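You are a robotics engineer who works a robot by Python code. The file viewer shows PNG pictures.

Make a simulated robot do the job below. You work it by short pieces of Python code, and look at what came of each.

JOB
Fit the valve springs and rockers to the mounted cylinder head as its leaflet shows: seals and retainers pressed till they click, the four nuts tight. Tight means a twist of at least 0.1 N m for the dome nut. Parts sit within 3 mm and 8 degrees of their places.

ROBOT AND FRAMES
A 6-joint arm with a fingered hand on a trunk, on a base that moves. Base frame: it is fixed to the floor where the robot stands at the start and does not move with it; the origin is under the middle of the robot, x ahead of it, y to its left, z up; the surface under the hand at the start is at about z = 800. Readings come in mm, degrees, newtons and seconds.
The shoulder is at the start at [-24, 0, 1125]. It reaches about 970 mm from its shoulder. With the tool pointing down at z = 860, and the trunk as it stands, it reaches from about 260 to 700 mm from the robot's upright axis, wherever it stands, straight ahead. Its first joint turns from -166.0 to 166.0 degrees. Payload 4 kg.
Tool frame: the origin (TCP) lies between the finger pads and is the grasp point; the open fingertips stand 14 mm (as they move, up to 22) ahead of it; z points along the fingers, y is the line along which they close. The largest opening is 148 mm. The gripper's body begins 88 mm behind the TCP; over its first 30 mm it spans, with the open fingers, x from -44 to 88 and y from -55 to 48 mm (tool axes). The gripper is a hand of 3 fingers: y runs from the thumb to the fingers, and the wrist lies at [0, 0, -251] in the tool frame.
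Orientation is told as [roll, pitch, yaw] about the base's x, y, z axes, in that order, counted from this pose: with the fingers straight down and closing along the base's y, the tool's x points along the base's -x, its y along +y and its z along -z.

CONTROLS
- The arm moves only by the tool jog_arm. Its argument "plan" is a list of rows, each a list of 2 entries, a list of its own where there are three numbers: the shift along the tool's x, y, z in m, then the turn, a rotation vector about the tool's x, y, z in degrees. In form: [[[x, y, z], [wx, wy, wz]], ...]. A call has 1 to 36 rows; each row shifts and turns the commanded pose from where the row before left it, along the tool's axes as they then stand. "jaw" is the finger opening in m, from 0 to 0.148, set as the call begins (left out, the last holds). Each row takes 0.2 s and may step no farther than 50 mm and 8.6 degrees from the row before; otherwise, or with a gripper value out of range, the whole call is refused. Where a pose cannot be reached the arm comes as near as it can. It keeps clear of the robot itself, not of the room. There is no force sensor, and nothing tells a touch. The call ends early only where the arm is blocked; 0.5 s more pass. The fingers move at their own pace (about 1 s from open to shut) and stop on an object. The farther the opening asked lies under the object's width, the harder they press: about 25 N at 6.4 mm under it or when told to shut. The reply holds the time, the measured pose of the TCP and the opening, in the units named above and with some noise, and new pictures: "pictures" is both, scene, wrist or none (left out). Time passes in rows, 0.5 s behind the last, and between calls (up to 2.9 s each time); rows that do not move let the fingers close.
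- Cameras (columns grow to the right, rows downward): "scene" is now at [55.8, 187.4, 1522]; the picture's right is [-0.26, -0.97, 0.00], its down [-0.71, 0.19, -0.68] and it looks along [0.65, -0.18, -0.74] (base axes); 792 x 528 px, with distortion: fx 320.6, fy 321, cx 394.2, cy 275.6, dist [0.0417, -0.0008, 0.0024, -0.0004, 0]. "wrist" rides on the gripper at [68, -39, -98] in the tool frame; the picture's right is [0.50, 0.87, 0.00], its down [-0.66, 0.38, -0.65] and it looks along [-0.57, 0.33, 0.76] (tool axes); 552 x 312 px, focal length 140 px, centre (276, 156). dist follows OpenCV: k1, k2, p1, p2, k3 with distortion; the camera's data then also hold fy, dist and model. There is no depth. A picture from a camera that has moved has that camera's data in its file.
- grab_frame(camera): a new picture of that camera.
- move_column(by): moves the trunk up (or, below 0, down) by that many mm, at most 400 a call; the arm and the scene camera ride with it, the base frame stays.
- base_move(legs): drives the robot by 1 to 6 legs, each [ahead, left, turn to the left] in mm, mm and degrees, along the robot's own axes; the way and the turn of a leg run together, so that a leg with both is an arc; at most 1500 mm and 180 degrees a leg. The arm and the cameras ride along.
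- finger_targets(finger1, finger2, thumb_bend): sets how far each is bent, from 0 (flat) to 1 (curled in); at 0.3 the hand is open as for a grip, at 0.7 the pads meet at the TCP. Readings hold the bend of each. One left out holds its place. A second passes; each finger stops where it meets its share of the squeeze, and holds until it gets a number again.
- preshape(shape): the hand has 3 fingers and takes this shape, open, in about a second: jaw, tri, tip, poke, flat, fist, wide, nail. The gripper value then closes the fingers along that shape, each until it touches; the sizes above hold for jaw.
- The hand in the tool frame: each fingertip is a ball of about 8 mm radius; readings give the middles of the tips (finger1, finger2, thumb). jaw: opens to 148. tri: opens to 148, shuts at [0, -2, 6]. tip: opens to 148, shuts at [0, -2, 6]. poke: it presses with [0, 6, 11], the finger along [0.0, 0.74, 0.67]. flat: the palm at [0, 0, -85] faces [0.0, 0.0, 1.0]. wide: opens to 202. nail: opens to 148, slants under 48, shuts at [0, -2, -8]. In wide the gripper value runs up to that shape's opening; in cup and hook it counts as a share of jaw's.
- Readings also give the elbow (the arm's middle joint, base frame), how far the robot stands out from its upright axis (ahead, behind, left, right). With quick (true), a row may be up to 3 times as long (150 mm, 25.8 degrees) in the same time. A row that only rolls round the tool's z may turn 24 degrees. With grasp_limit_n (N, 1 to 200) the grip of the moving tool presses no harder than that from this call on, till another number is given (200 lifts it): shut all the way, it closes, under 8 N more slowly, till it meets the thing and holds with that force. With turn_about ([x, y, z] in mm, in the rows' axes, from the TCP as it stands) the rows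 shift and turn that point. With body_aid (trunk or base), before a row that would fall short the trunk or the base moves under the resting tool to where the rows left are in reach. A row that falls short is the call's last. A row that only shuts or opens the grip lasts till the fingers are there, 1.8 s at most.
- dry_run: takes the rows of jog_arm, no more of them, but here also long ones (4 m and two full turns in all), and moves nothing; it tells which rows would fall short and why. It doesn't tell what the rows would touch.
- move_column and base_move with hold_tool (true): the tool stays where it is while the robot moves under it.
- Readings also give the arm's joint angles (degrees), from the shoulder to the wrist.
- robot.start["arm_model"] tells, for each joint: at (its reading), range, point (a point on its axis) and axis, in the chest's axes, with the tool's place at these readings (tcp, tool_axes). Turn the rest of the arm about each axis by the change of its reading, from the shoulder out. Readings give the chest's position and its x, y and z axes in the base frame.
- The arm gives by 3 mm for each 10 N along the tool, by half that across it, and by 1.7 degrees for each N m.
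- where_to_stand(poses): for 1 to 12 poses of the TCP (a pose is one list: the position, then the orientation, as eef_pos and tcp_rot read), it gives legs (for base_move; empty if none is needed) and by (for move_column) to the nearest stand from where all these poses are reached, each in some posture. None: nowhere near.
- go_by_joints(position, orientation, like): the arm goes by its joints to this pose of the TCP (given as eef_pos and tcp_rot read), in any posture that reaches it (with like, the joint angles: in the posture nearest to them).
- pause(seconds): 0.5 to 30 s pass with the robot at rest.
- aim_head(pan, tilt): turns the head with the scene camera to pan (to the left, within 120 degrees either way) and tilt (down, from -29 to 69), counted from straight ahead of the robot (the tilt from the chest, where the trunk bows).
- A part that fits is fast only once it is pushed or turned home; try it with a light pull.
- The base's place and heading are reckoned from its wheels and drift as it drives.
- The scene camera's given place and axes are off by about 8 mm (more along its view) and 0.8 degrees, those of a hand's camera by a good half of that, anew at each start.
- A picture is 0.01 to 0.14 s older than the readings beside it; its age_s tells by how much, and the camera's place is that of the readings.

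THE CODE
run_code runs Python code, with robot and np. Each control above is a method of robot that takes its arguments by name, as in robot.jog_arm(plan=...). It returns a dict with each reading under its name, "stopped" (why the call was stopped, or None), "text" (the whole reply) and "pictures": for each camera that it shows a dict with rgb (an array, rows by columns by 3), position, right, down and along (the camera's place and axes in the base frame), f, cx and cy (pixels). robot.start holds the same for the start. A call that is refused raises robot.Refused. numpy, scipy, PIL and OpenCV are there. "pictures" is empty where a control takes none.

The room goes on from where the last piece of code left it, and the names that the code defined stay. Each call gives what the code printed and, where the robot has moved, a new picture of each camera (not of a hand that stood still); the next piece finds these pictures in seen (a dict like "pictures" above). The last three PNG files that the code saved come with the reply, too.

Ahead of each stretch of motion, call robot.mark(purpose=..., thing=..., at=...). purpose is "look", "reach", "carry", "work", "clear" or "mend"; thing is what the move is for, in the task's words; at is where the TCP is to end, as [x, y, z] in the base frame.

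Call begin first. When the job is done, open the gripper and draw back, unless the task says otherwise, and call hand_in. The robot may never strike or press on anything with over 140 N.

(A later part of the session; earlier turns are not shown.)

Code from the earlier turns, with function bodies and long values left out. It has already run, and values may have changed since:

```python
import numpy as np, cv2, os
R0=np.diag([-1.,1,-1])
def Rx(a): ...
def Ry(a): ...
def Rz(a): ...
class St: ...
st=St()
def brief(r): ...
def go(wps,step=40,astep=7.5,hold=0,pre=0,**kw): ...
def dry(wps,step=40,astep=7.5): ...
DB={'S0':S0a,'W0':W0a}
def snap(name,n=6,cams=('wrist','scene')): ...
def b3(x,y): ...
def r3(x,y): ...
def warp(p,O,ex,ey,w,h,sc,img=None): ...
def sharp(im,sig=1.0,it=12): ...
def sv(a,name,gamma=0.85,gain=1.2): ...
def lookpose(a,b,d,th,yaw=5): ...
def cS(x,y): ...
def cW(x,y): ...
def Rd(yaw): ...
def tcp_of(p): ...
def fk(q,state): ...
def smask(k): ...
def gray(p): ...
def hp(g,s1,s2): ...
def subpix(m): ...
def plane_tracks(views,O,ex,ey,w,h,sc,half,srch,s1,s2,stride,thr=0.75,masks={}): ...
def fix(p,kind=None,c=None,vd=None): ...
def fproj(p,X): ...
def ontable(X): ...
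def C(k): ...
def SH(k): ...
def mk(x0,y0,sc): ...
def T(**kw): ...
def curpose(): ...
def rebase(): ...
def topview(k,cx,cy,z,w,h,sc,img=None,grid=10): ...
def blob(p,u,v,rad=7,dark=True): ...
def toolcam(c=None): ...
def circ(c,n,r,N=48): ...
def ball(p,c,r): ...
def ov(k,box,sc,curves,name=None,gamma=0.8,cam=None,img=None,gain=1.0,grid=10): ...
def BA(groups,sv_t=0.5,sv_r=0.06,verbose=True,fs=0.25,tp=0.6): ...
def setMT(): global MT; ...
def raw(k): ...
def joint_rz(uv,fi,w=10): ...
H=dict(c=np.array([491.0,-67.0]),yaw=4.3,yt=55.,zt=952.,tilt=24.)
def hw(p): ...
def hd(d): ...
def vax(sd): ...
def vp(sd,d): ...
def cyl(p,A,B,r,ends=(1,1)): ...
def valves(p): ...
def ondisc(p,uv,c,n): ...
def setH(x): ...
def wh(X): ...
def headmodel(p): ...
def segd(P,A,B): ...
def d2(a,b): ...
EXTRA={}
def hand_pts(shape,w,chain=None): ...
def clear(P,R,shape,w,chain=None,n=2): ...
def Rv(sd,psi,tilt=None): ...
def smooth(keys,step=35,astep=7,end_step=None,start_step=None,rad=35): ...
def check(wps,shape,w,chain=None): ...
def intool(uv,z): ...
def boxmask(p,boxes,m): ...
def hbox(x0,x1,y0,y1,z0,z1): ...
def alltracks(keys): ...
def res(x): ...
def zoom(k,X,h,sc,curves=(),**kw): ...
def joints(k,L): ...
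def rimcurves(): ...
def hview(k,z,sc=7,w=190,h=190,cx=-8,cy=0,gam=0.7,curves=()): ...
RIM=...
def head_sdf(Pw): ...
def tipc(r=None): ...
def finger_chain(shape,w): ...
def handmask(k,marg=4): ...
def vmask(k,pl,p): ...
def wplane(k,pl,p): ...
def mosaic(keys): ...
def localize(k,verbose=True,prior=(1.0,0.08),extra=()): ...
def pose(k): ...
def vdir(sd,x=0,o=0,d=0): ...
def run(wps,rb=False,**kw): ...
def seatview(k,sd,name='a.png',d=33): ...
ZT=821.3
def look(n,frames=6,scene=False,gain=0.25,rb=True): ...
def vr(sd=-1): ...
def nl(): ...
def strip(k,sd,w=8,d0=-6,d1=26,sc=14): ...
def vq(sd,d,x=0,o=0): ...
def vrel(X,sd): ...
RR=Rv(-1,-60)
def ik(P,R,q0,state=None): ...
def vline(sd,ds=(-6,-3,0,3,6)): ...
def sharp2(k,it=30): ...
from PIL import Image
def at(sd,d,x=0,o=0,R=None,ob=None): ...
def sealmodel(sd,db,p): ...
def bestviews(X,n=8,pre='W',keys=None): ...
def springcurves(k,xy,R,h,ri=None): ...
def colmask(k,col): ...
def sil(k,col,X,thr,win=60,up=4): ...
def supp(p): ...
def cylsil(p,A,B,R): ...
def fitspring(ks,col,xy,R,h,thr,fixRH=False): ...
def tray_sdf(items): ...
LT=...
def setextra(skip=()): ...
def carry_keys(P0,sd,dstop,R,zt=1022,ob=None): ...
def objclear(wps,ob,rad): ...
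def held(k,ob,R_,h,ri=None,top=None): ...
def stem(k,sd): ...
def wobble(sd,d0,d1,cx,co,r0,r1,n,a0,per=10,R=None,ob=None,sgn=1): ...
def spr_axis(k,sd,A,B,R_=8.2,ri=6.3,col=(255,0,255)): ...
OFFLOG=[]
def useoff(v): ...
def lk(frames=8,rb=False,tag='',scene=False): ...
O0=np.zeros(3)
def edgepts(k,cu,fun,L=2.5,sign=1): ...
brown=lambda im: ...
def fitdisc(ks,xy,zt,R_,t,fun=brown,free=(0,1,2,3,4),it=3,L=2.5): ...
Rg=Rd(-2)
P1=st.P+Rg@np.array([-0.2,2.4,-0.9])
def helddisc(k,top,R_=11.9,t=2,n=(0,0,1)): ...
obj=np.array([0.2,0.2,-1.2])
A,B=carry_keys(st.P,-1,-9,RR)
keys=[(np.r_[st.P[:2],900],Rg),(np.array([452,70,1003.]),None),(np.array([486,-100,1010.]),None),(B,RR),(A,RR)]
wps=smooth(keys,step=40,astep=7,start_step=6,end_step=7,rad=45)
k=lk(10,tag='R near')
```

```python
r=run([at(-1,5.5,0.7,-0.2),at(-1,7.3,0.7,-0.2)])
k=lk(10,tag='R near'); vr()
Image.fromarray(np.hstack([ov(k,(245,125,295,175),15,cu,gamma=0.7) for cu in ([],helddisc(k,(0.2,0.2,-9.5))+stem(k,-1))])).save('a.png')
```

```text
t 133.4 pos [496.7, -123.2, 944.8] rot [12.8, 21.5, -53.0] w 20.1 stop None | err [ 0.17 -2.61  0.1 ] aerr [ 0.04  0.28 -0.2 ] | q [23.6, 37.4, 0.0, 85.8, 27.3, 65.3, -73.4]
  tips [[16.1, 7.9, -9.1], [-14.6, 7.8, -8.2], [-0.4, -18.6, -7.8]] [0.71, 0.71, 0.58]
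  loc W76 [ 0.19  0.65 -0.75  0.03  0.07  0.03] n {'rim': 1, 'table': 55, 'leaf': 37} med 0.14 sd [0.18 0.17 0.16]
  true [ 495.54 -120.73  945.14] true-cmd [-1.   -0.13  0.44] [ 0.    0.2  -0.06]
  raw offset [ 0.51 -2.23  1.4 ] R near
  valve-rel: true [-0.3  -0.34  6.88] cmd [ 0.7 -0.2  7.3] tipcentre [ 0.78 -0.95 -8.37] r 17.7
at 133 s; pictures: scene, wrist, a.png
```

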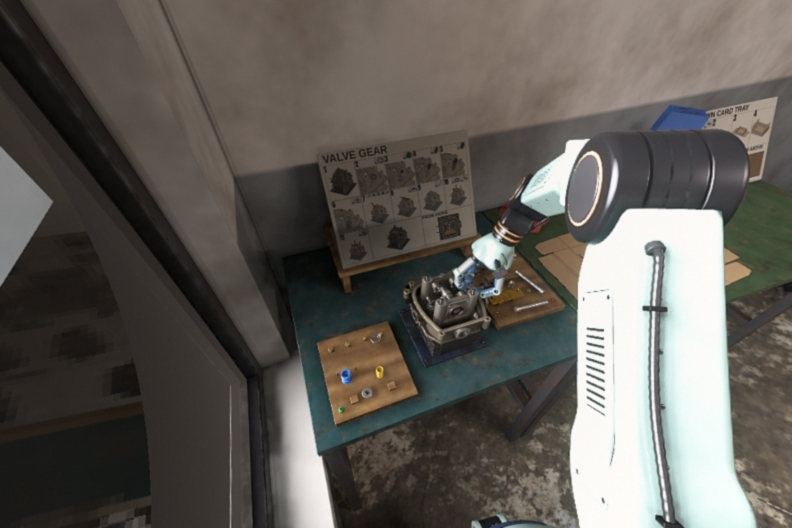

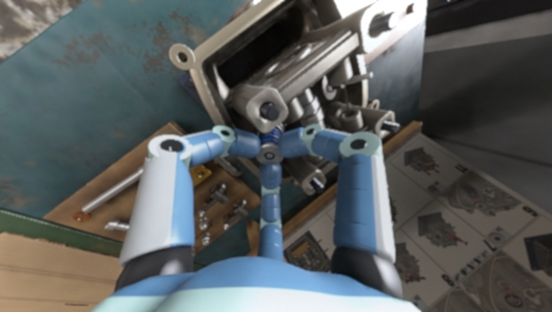

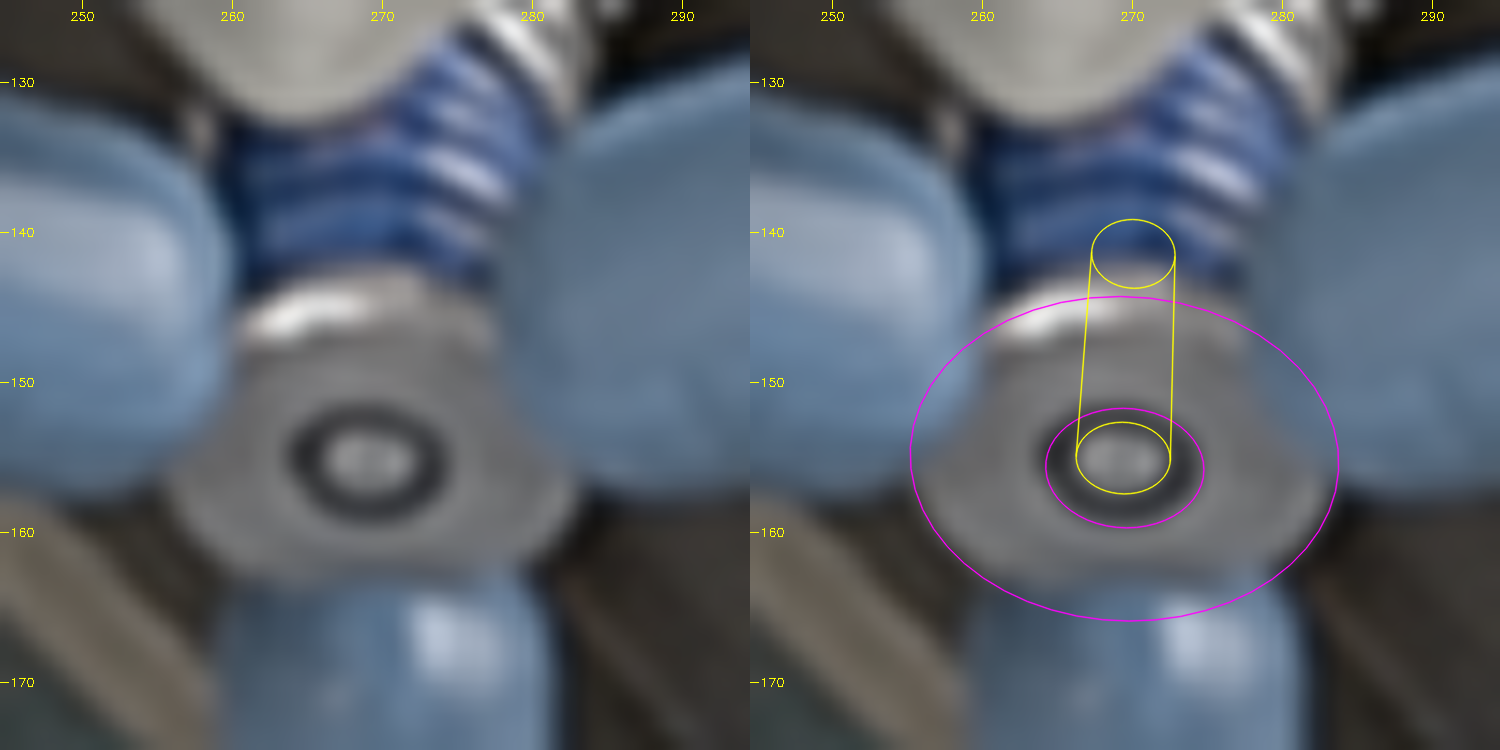

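```python
robot.mark(purpose='work',thing='spring retainer',at=list(map(float,at(-1,10.5)[0])))
r=run([at(-1,d,0.9,0.0) for d in (8.5,10,11.5,13,14.5,16)],jaw=0.0,grasp_limit_n=20)
k=lk(10,tag='R press'); vr()
def retmodel(k,sd,dt): return [circ(vq(sd,dt),vax(sd),11.9),circ(vq(sd,dt),vax(sd),4.4),(circ(vq(sd,0),vax(sd),2.65),(255,255,0))]
Image.fromarray(np.hstack([ov(k,(245,125,295,175),15,cu,gamma=0.7) for cu in ([],retmodel(k,-1,2.7))])).save('a.png')
```

```text
t 134.9 pos [498.1, -120.3, 940.1] rot [13.1, 21.3, -52.8] w 20.1 stop None | err [ 1.66 -3.18  3.38] aerr [ 0.05 -0.07 -0.11] | q [23.3, 37.6, 0.0, 86.2, 27.5, 64.5, -73.5]
  tips [[15.3, 7.8, -9.4], [-13.7, 6.8, -9.7], [-0.5, -17.3, -9.7]] [0.71, 0.72, 0.58]
  loc W77 [-0.55  0.03 -0.36 -0.02 -0.02  0.01] n {'rim': 1, 'table': 49, 'leaf': 39} med 0.14 sd [0.17 0.17 0.16]
  true [ 495.59 -118.75  940.8 ] true-cmd [-0.85 -1.62  4.08] [-0.01  0.03 -0.09]
  raw offset [ 0.65 -3.72  5.04] R press
  valve-rel: true [-0.08 -0.31 11.65] cmd [ 0.9 -0.  16. ] tipcentre [ 1.08 -0.77 -9.6 ] r 16.6
at 136 s; pictures: scene, wrist, a.png
```

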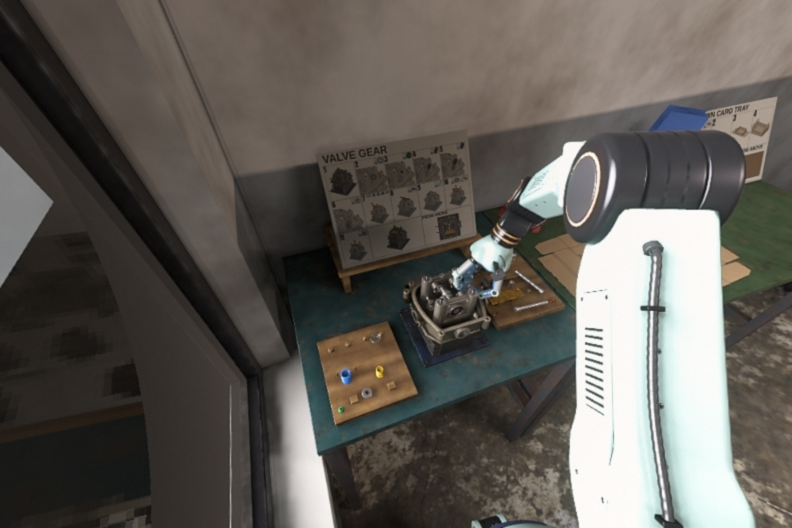

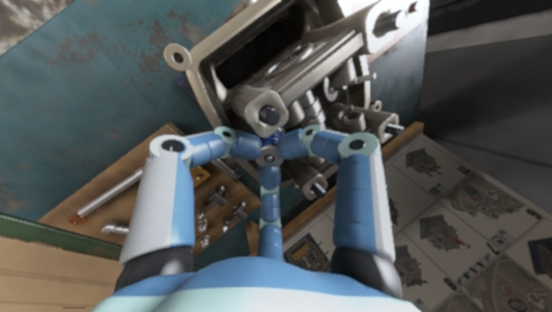

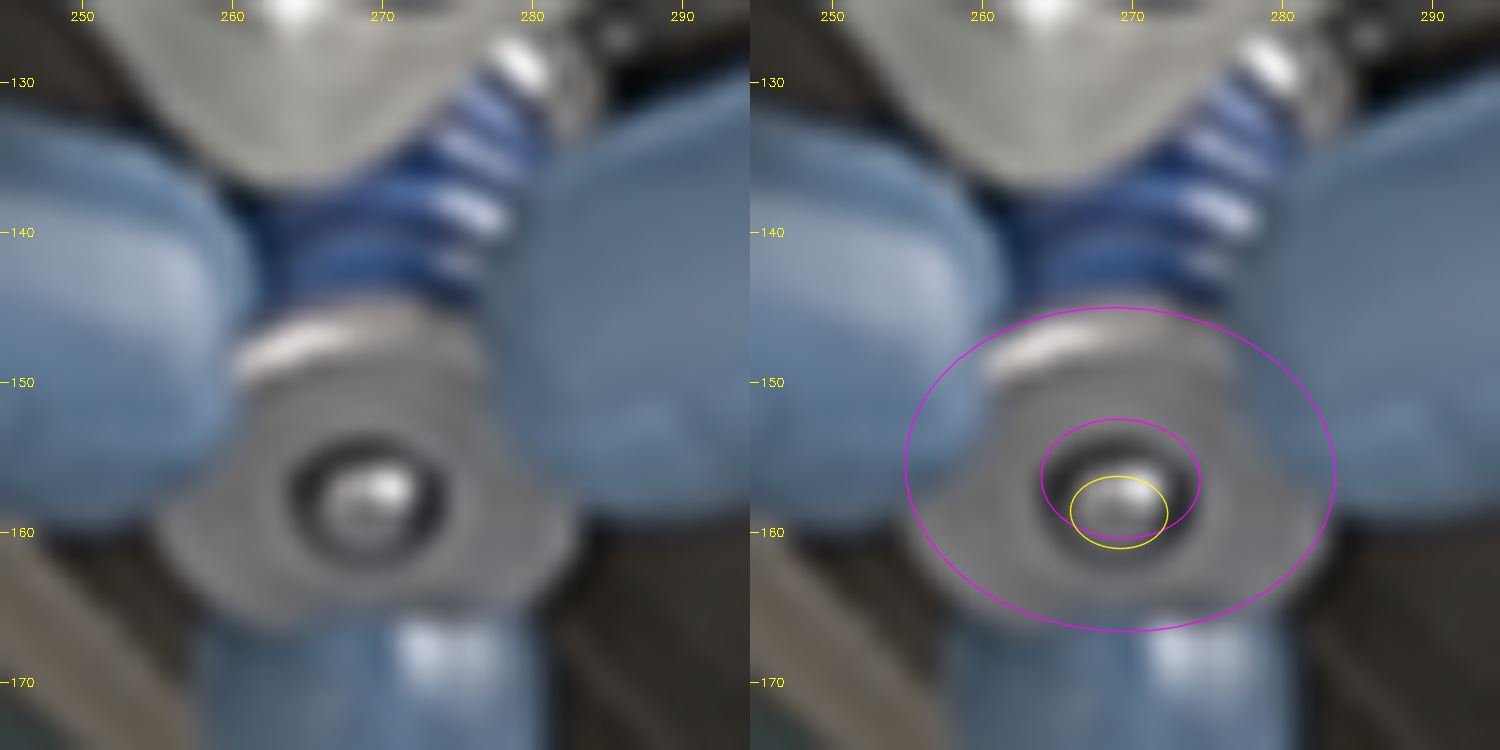

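```python
r=run([at(-1,13,0.9,0.0),at(-1,11.5,0.9,0.0)]+[at(-1,d,0.9,-0.2,ob=O0) for d in (6,0,-5)],jaw=0.029,grasp_limit_n=200)
k=lk(12,tag='R up'); print(vrel(st.Pt,-1))
Image.fromarray(np.hstack([ov(k,(250,120,290,165),16,cu,gamma=0.7) for cu in ([],retmodel(k,-1,1.0))])).save('a.png')
def fitret(k,sd,dt=1.0):
    # outline against the dark ground
    pass
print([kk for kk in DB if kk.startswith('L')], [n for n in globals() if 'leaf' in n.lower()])
```

```text
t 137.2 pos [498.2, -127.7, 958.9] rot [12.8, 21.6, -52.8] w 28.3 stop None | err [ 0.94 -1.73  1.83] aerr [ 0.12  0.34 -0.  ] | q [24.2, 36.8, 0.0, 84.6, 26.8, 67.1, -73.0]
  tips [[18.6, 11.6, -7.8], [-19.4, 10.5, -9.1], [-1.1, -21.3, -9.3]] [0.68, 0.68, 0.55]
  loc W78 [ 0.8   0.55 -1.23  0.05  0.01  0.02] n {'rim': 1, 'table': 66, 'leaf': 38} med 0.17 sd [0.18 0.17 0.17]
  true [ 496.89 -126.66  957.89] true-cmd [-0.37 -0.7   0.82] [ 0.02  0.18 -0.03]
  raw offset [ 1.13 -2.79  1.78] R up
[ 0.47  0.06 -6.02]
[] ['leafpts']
at 137 s; pictures: scene, wrist, a.png
```

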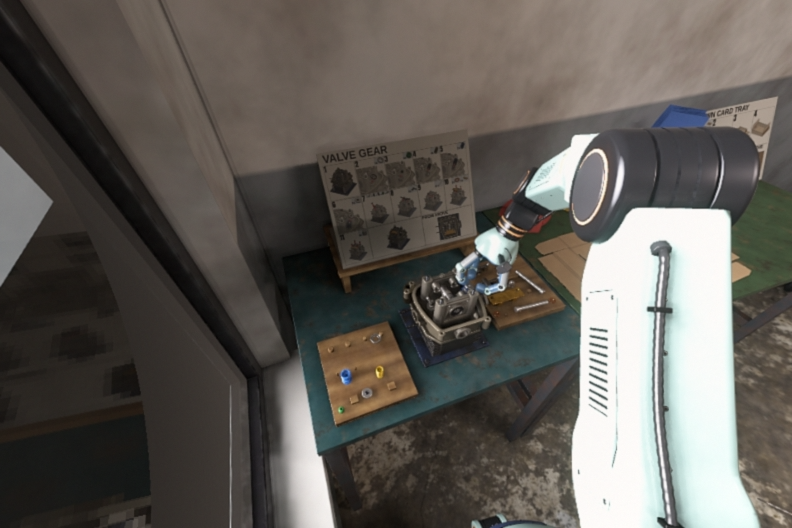

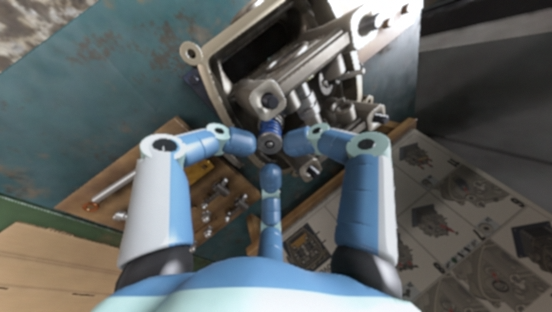

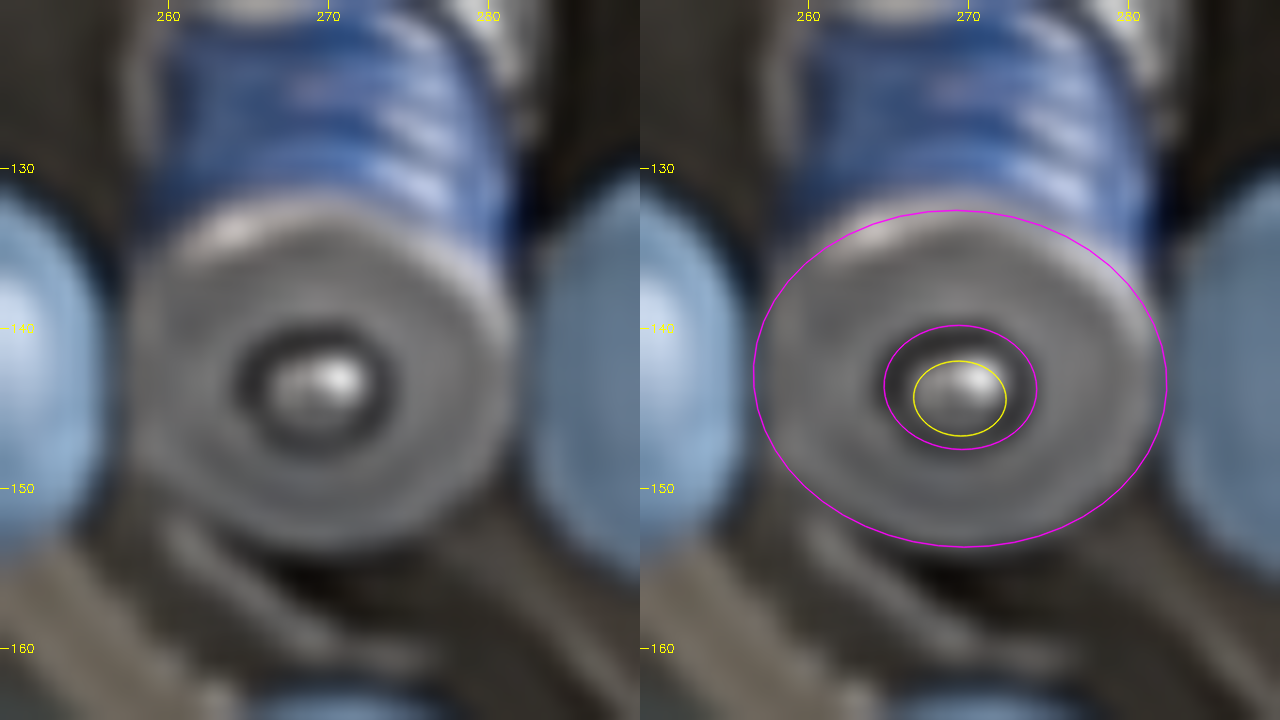

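```python
robot.mark(purpose='work',thing='spring retainer',at=list(map(float,vq(-1,3))))
r=run([at(-1,d,0.6,-0.2,ob=O0) for d in (-5,-4,-2,0.5,3,5.5,8,10,11.5)],jaw=0.009,grasp_limit_n=200)
k=lk(10,tag='R press'); print(vrel(st.Pt,-1),tipc())
Image.fromarray(np.hstack([ov(k,(250,125,290,170),16,cu,gamma=0.7) for cu in ([],retmodel(k,-1,1.0))])).save('a.png')
```

```text
t 140.3 pos [496.9, -122.1, 950.1] rot [13.1, 21.2, -52.9] w 10.9 stop None | err [ 0.52 -3.01  8.  ] aerr [-0.03 -0.13 -0.21] | q [23.6, 37.1, 0.0, 85.7, 27.2, 65.5, -73.2]
  tips [[10.7, 5.7, -9.0], [-11.4, 6.2, -9.4], [-0.1, -12.2, -9.0]] [0.73, 0.73, 0.61]
  loc W79 [-0.18  0.01  0.35  0.02  0.08  0.  ] n {'rim': 1, 'table': 59, 'leaf': 46} med 0.14 sd [0.16 0.16 0.15]
  true [ 495.88 -122.37  949.48] true-cmd [-0.5  -3.27  7.38] [-0.07 -0.02 -0.13]
  raw offset [ 1.01 -5.37  8.35] R press
[-0.17 -0.38  3.45] (array([-0.48,  0.24, -9.13]), np.float64(12.442706073175788))
at 140 s; pictures: scene, wrist, a.png
```

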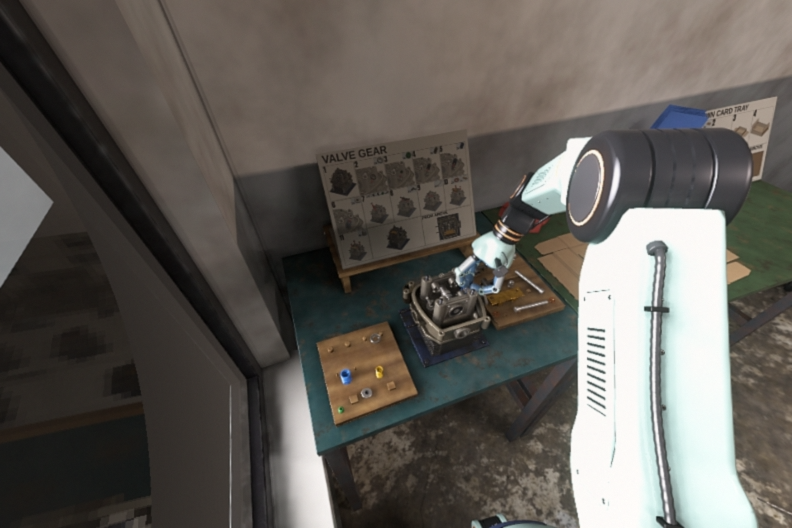

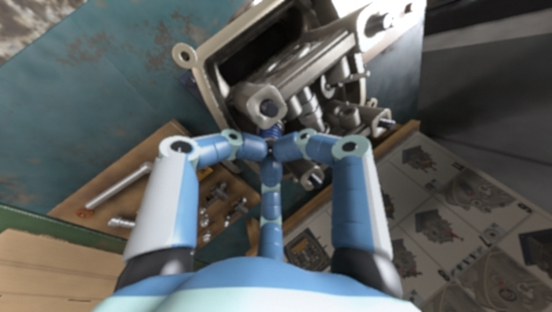

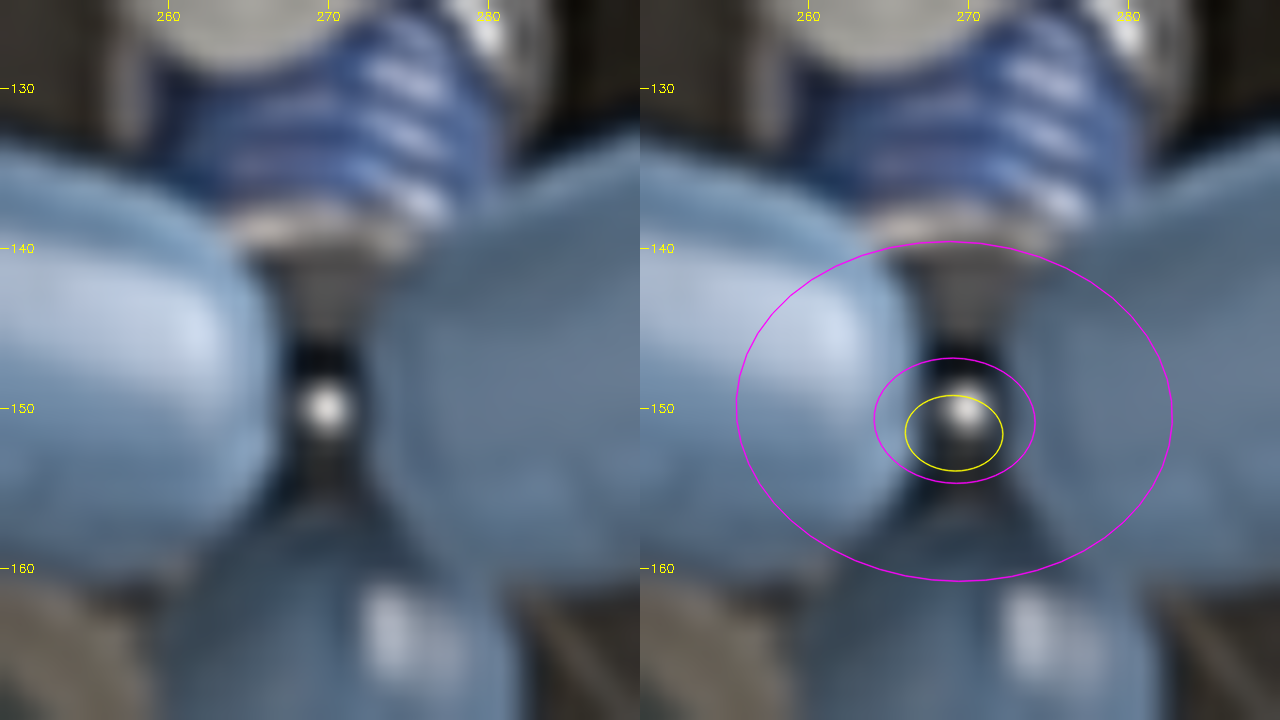

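```python
r=run([at(-1,d,0.7,0.0,ob=O0) for d in (13.5,15,16)])
k=lk(10,tag='R press'); print(vrel(st.Pt,-1),tipc())
Image.fromarray(np.hstack([ov(q,(250,125,290,170),16,cu,gamma=0.7) for q,cu in (('W79',retmodel('W79',-1,2.6)),(k,retmodel(k,-1,2.6)))])).save('a.png')
```

```text
t 141.4 pos [496.9, -122.5, 950.2] rot [13.1, 21.2, -53.1] w 10.2 stop None | err [ 0.56 -5.11 12.27] aerr [-0.03 -0.13 -0.41] | q [23.6, 37.1, 0.0, 85.6, 27.2, 65.5, -73.1]
  tips [[10.7, 5.7, -9.0], [-11.4, 6.2, -9.4], [-0.1, -12.2, -9.0]] [0.73, 0.73, 0.61]
  loc W80 [-0.13  0.09  0.43  0.01  0.07  0.  ] n {'rim': 1, 'table': 61, 'leaf': 46} med 0.13 sd [0.16 0.16 0.15]
  true [ 496.   -122.68  949.64] true-cmd [-0.34 -5.29 11.72] [-0.12 -0.1  -0.21]
  raw offset [ 1.16 -7.39 12.68] R press
[-0.08 -0.15  3.16] (array([-0.48,  0.24, -9.13]), np.float64(12.442706073175788))
at 141 s; pictures: scene, wrist, a.png
```

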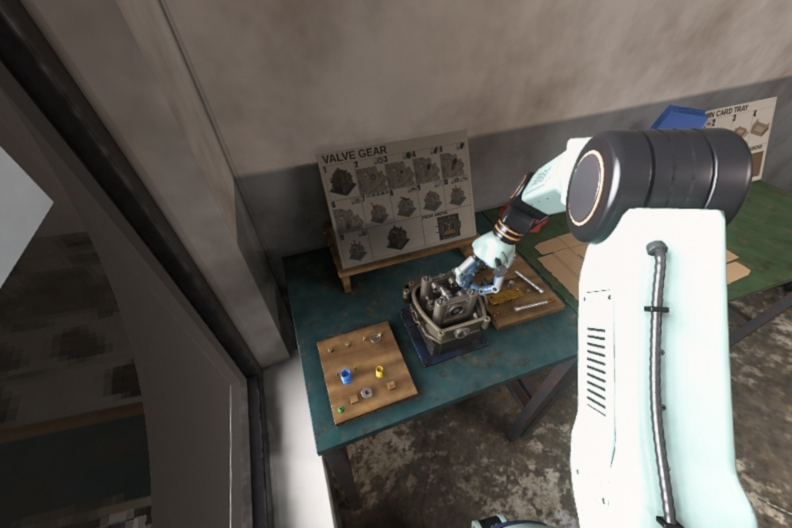

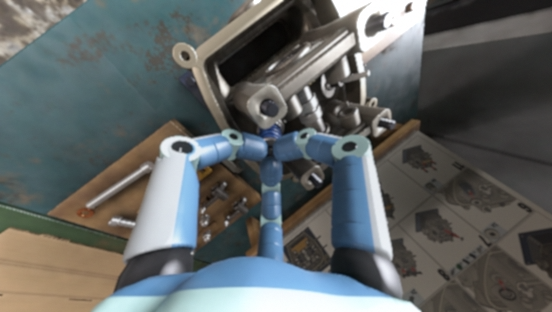

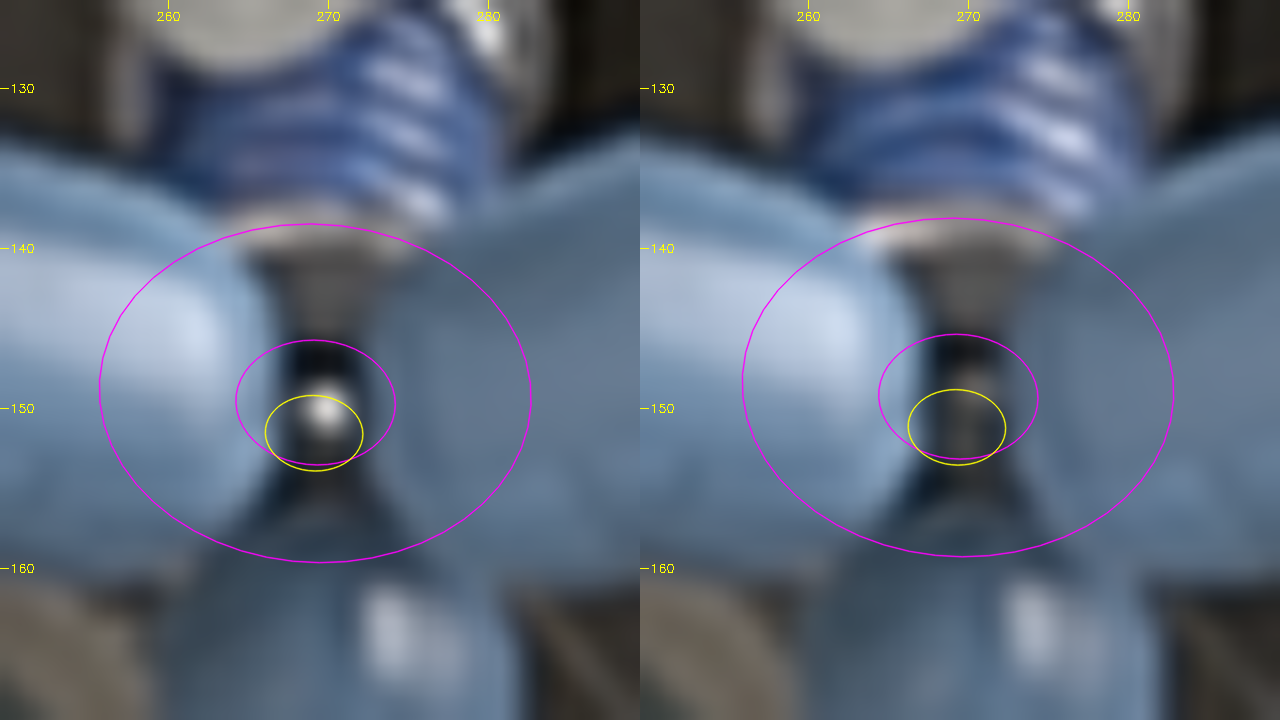

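```python
r=run([at(-1,d,0.6,-0.1,ob=O0) for d in (10,4,0)])
r=run([at(-1,d,0.6,-0.2,ob=O0) for d in (0,0.3,4,9,12)],jaw=0.029,grasp_limit_n=200)
k=lk(8,tag='R near'); print(vrel(st.Pt,-1),tipc())
Image.fromarray(np.hstack([ov(k,(250,125,290,175),16,cu,gamma=0.7) for cu in ([],retmodel(k,-1,2.6))])).save('a.png')
```

```text
t 142.5 pos [497.9, -122.4, 954.2] rot [12.8, 21.4, -53.0] w 5.7 stop None | err [1.11 1.59 1.71] aerr [-0.04  0.22 -0.2 ] | q [23.9, 36.8, 0.0, 85.3, 27.0, 66.4, -73.1]
  tips [[14.0, 5.6, -5.8], [-12.0, 8.3, -4.9], [0.0, -14.2, -4.6]] [0.71, 0.71, 0.62]
t 144.4 pos [497.0, -119.5, 942.0] rot [12.9, 21.6, -52.9] w 28.2 stop None | err [ 0.64 -0.61  0.36] aerr [ 0.17  0.26 -0.14] | q [23.3, 37.6, 0.0, 86.0, 27.5, 64.8, -73.4]
  tips [[19.8, 10.6, -7.4], [-20.3, 11.3, -8.0], [0.1, -22.9, -7.3]] [0.67, 0.67, 0.55]
  loc W81 [ 0.41 -0.1   0.03  0.08 -0.03 -0.02] n {'rim': 1, 'table': 47, 'leaf': 31} med 0.16 sd [0.17 0.17 0.17]
  true [ 496.7  -118.41  942.28] true-cmd [0.34 0.48 0.64] [ 0.03  0.23 -0.05]
  raw offset [ 1.84 -1.61  1.6 ] R near
[ 0.98 -0.88 11.61] (array([-0.44, -0.04, -7.57]), np.float64(22.86743508830095))
at 144 s; pictures: scene, wrist, a.png
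```

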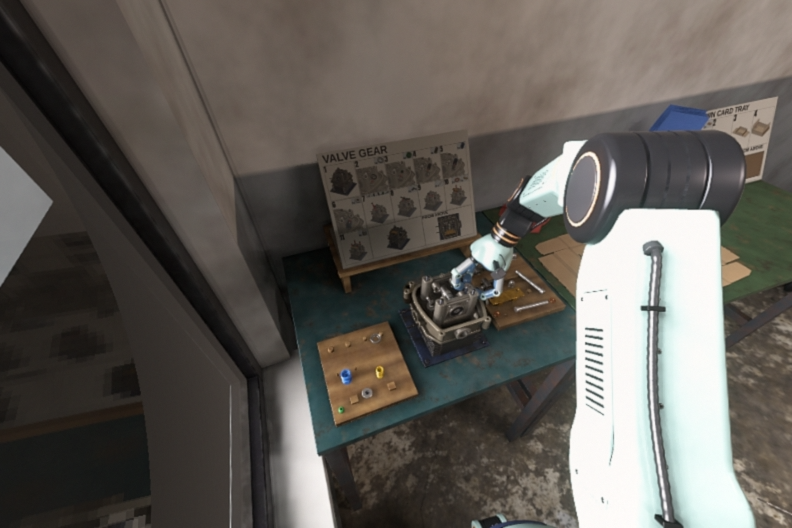

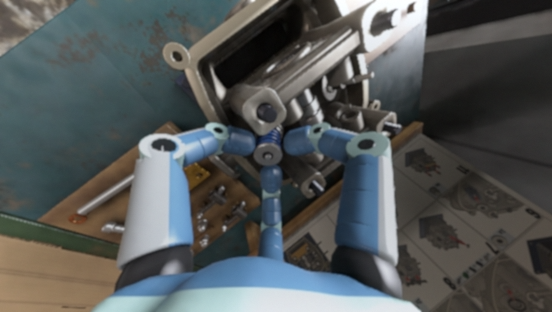

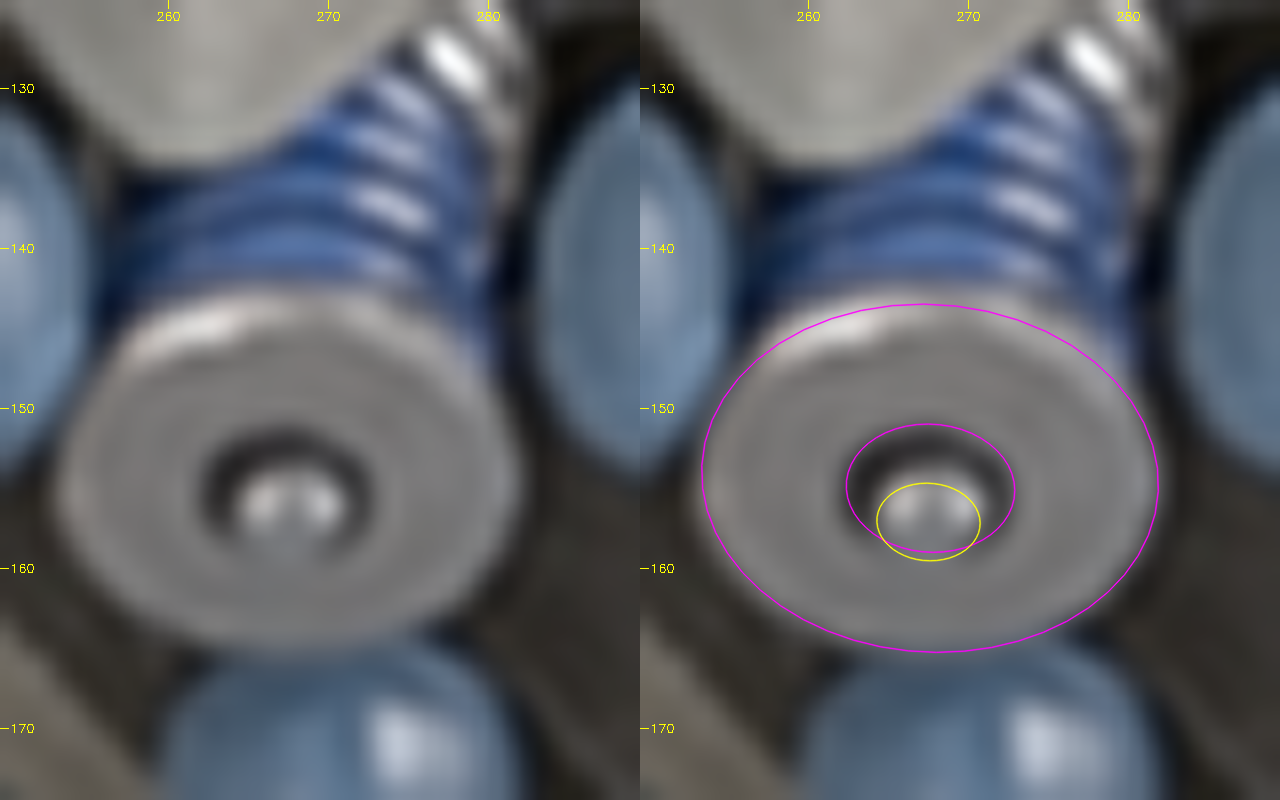

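```python
r=run([at(-1,d,-0.1,0.4,ob=O0) for d in (12,12,12,12,12,10.5,9,7,5,3)],jaw=0.0,grasp_limit_n=3)
k=lk(8,tag='R up'); print(vrel(st.Pt,-1),tipc())
Image.fromarray(np.hstack([ov(k,(250,125,290,175),16,cu,gamma=0.7) for cu in ([],retmodel(k,-1,2.6))])).save('a.png')
X=np.array([494.5,114.6,823]); print(bestviews(X,12))
Image.fromarray(np.vstack([np.hstack([zoom(q,X,24,12,[circ(np.r_[X[:2],825.3],[0,0,1],13.5)],gamma=0.9) for q in qs]) for qs in (('W40','W9','W32'),('W54','W72','W73'))])).save('b.png')
```

```text
t 147.1 pos [498.2, -123.0, 949.7] rot [12.7, 21.4, -52.9] w 19.3 stop None | err [2.17 0.25 0.14] aerr [-0.1   0.29 -0.07] | q [23.7, 37.1, 0.0, 85.4, 27.1, 65.9, -73.2]
  tips [[14.2, 7.6, -8.4], [-12.7, 9.0, -8.9], [0.1, -19.0, -9.2]] [0.71, 0.72, 0.57]
  loc W82 [-0.52  0.48 -0.18 -0.06  0.09  0.06] n {'rim': 1, 'table': 55, 'leaf': 43} med 0.11 sd [0.17 0.16 0.16]
  true [ 496.57 -122.12  949.94] true-cmd [0.54 1.13 0.38] [-0.01  0.18 -0.06]
  raw offset [ 2.05 -0.96  1.34] R up
[ 0.54 -0.74  3.11] (array([ 0.21, -2.02, -8.83]), np.float64(16.977634805761976))
[(118, 'W40', 208, 146), (120, 'W39', 209, 145), (132, 'W32', 214, 138), (132, 'W33', 215, 138), (132, 'W35', 214, 139), (132, 'W36', 215, 138), (133, 'W34', 215, 138), (133, 'W9', 173, 159), (134, 'W10', 173, 159), (139, 'W38', 216, 133), (147, 'W54', 317, 157), (147, 'W72', 228, 178)]
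at 147 s; pictures: scene, wrist, a.png, b.png
```

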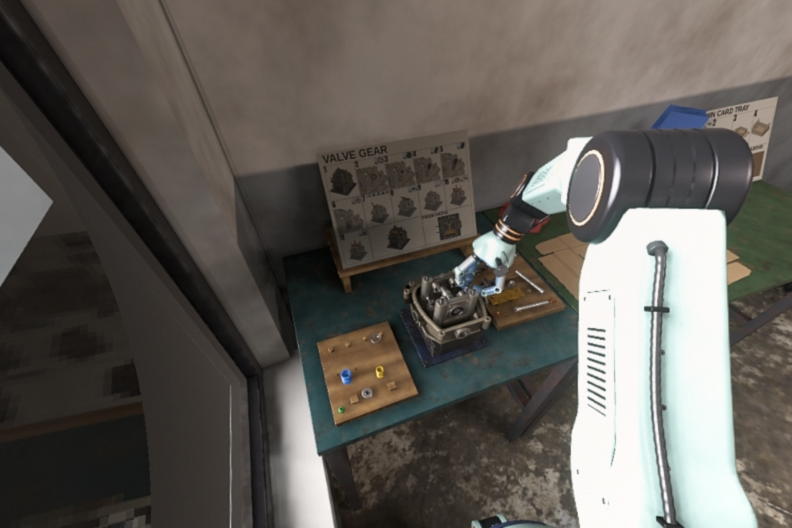

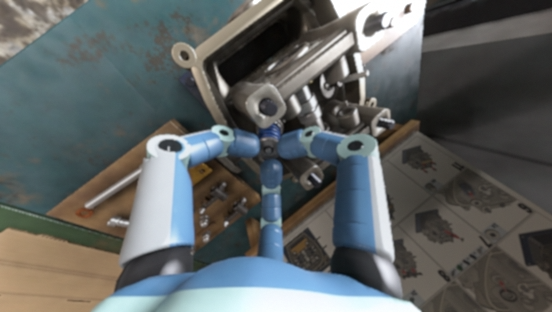

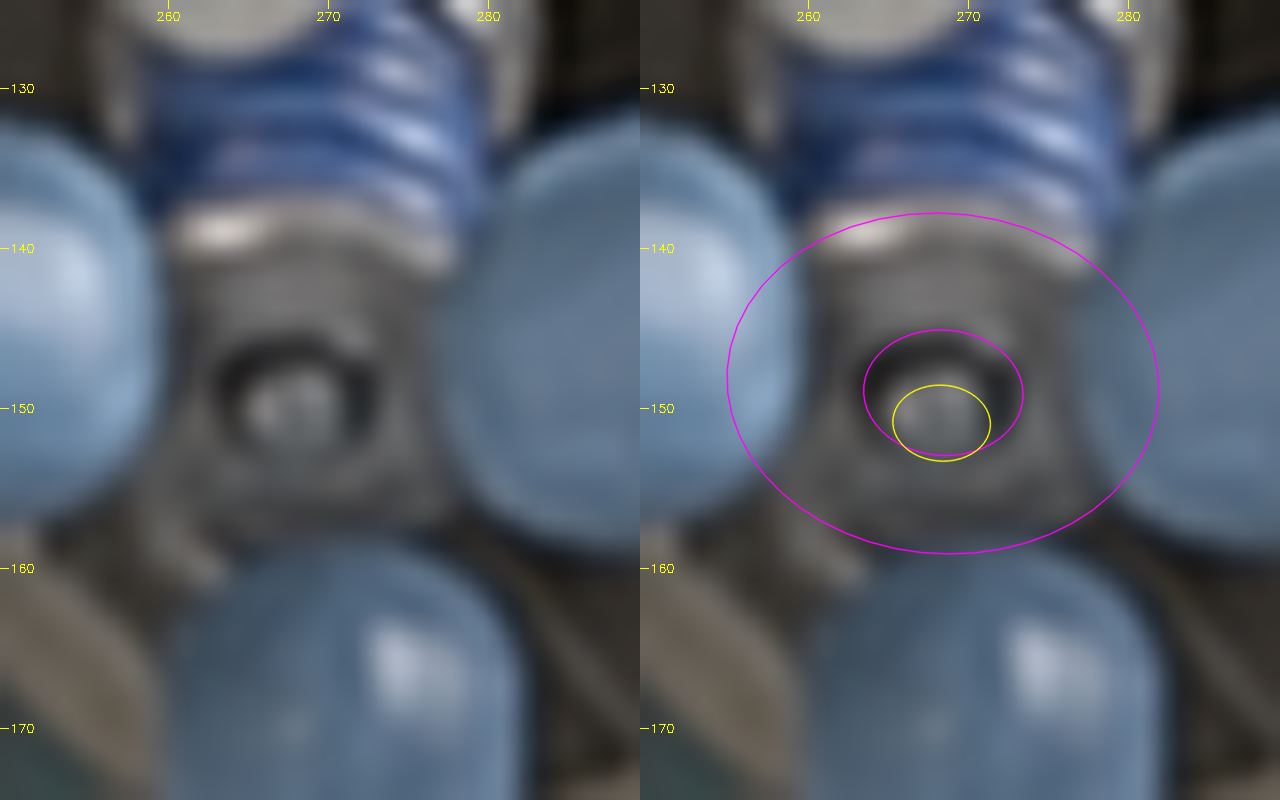

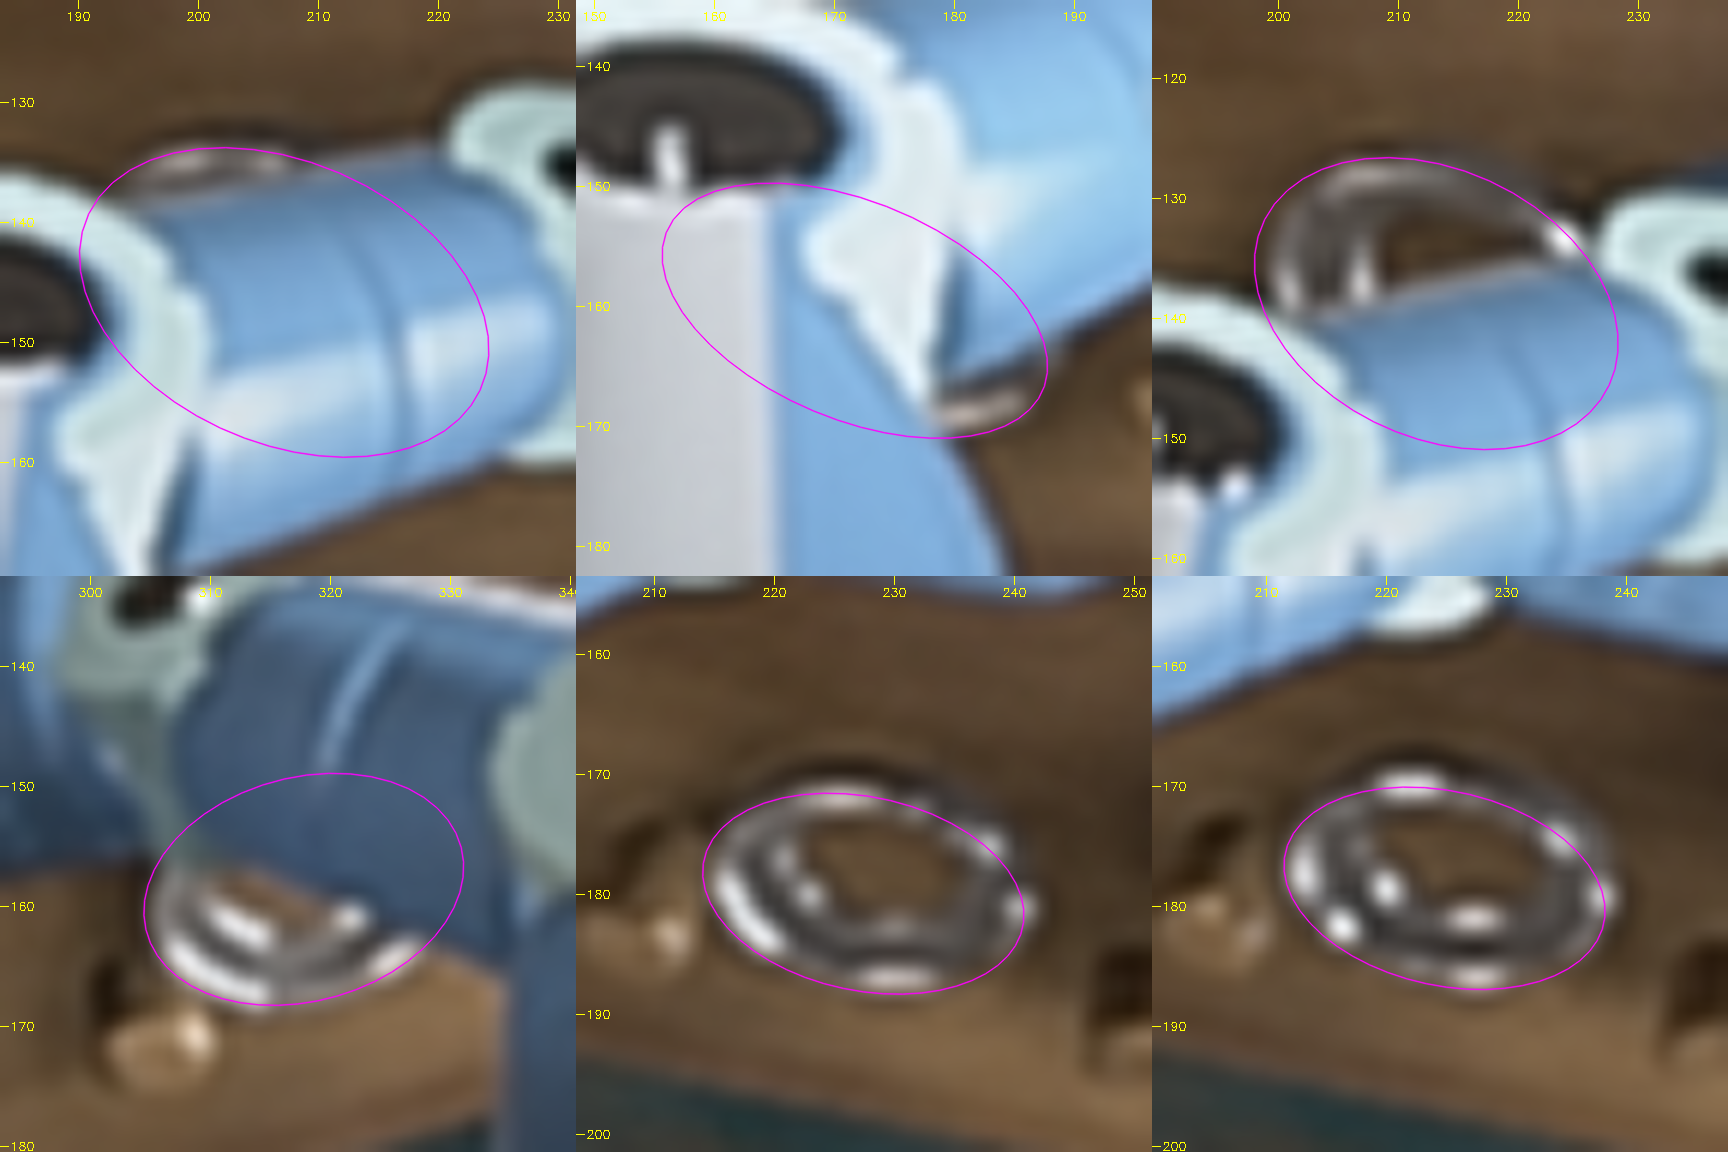

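```python
EXTRA.pop('parts',None)
def Rv2(sd,psi,tilt,lean): return Rz(H['yaw'])@Ry(lean)@Rx(-sd*tilt)@Rz(psi)@R0
res=[]
ob=np.array([0.3,-0.8,0.5])
for shape,ob_,w in (('nail',ob,22),('tip',np.array([0,0,13.3]),24)):
  for tilt in (25,22,19,16,13,10,6):
    best=None
    for psi in (-126,-120,-114):
        R=Rv2(1,psi,tilt,0); dmax=None
        for d in np.arange(20,38,0.5):
            P=vq(1,d)-R@ob_; c=clear(P,R,shape,w,n=2)
            if c[0][0]<-0.3: break
            dmax=d
        if best is None or (dmax or 0)>best[0]: best=(dmax or 0,psi,c)
    print(shape,tilt,best)
print(RIM)
```

```text
nail 25 (np.float64(26.0), -120, [(-0.6, 'rim', 'f2l1'), (1.3, 'cradle', 'f1l2')])
nail 22 (np.float64(27.5), -120, [(-0.5, 'rim', 'f2l1'), (0.9, 'cradle', 'f1l2')])
nail 19 (np.float64(29.0), -120, [(-0.4, 'rim', 'f2l1'), (0.6, 'cradle', 'f1l1')])
nail 16 (np.float64(28.5), -120, [(-0.4, 'cam', 'f1l2'), (0.7, 'cradle', 'f1l2')])
nail 13 (np.float64(26.5), -120, [(-0.6, 'cam', 'f1l2'), (0.7, 'cradle', 'f1l2')])
nail 10 (np.float64(24.5), -120, [(-0.7, 'cam', 'f1l2'), (0.8, 'cradle', 'f1l2')])
nail 6 (np.float64(21.5), -120, [(-0.6, 'cam', 'f1l2'), (0.8, 'cradle', 'f1l2')])
tip 25 (np.float64(37.0), -120, [(-0.6, 'rim', 'f2l2'), (1.1, 'cradle', 'f1l1')])
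tip 22 (np.float64(37.5), -120, [(0.9, 'cradle', 'f1l1'), (1.0, 'rim', 'f2l2')])
tip 19 (np.float64(37.5), -120, [(0.8, 'cam', 'f1l2'), (0.8, 'cradle', 'f1l1')])
tip 16 (np.float64(36.5), -120, [(-0.4, 'cam', 'f1l2'), (0.4, 'tower', 'f0l2')])
tip 13 (np.float64(34.5), -120, [(-0.4, 'cam', 'f1l2'), (0.4, 'tower', 'f0l2')])
tip 10 (np.float64(32.5), -120, [(-0.5, 'cam', 'f1l2'), (0.3, 'tower', 'f0l2')])
tip 6 (np.float64(30.0), -120, [(-0.6, 'cam', 'f1l2'), (0.1, 'tower', 'f0l2')])
[[-81.    0. ]
 [-81.   58. ]
 [-60.   65. ]
 [-40.   70.5]
 [-20.   74.5]
 [  2.   77. ]
 [ 23.   77.5]
 [ 38.   76. ]
 [ 50.   72. ]
 [ 60.   63. ]
 [ 66.   50. ]
 [ 67.   38. ]
 [ 67.    0. ]]
at 147 s; pictures: none, as the robot has not moved
```

```python
LT.pop('ret1',None); setextra(('seatB',))
def rightstack(P):
    Pw=hw(P); D=Pw-vq(-1,0); a=vax(-1); d=-(D@a); rr=np.linalg.norm(D+np.outer(d,a),axis=1); return d2(rr-12,2.6-d)
S4=np.array([494.8,114.3]); Rg=Rd(-28)
print([ (y,clear(np.r_[S4,821],Rd(y),'nail',34,n=1)) for y in (-45,-36,-28,-20,-10)])
useoff((1.8,-2.2,3.0))
keys=[(vq(-1,-18),RR),(np.array([495,-105,1008.]),None),(np.array([495,55,1003.]),None),(np.r_[S4,925],Rg),(np.r_[S4,844],Rg)]
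wps=smooth(keys,step=40,astep=7,start_step=8,end_step=10,rad=45)
assert check(wps,'nail',34)>6
robot.mark(purpose='reach',thing='spring seat',at=[float(S4[0]),float(S4[1]),821.])
r=run(wps,jaw=0.034,grasp_limit_n=200)
k=lk(8,tag='tray approach')
def pegs(): return [(circ(np.r_[LT[n][:2],z],[0,0,1],LT[n][2]),(255,255,0)) for n in ('p1','p2') for z in (ZT,829)]
Image.fromarray(np.hstack([zoom(k,np.r_[S4,825],36,11,cu,gamma=0.8) for cu in ([],[circ(np.r_[S4,825.3],[0,0,1],13.5),circ(np.r_[S4,822.8],[0,0,1],6.75)]+pegs())])).save('a.png')
```

```text
[(-45, [(-0.1, 'parts', 'f0l2')]), (-36, [(3.8, 'parts', 'f0l2')]), (-28, [(7.2, 'parts', 'f0l2')]), (-20, [(7.0, 'parts', 'f2l2')]), (-10, [(3.9, 'parts', 'f2l2')])]
rows 13 min clear (16.0, 'tower', 'f1l2') at row 1
t 150.2 pos [495.5, 115.0, 843.1] rot [-0.2, 0.1, -28.3] w 32.6 stop None | err [ 0.7  0.7 -0.9] aerr [-0.13  0.18 -0.3 ] | q [-12.3, 39.7, 0.0, 97.1, -2.7, 35.9, -47.3]
  tips [[22.1, 11.7, -7.8], [-21.4, 11.7, -8.0], [0.4, -25.2, -8.2]] [0.66, 0.66, 0.54]
  loc W83 [-0.13  0.48 -0.25 -0.04 -0.01  0.06] n {'table': 29} med 0.19 sd [0.4  0.35 0.38]
  true [494.71 115.11 843.92] true-cmd [-0.09  0.81 -0.08] [-0.06  0.19 -0.21]
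  raw offset [ 1.71 -1.39  2.92] tray approach
at 150 s; pictures: scene, wrist, a.png
```

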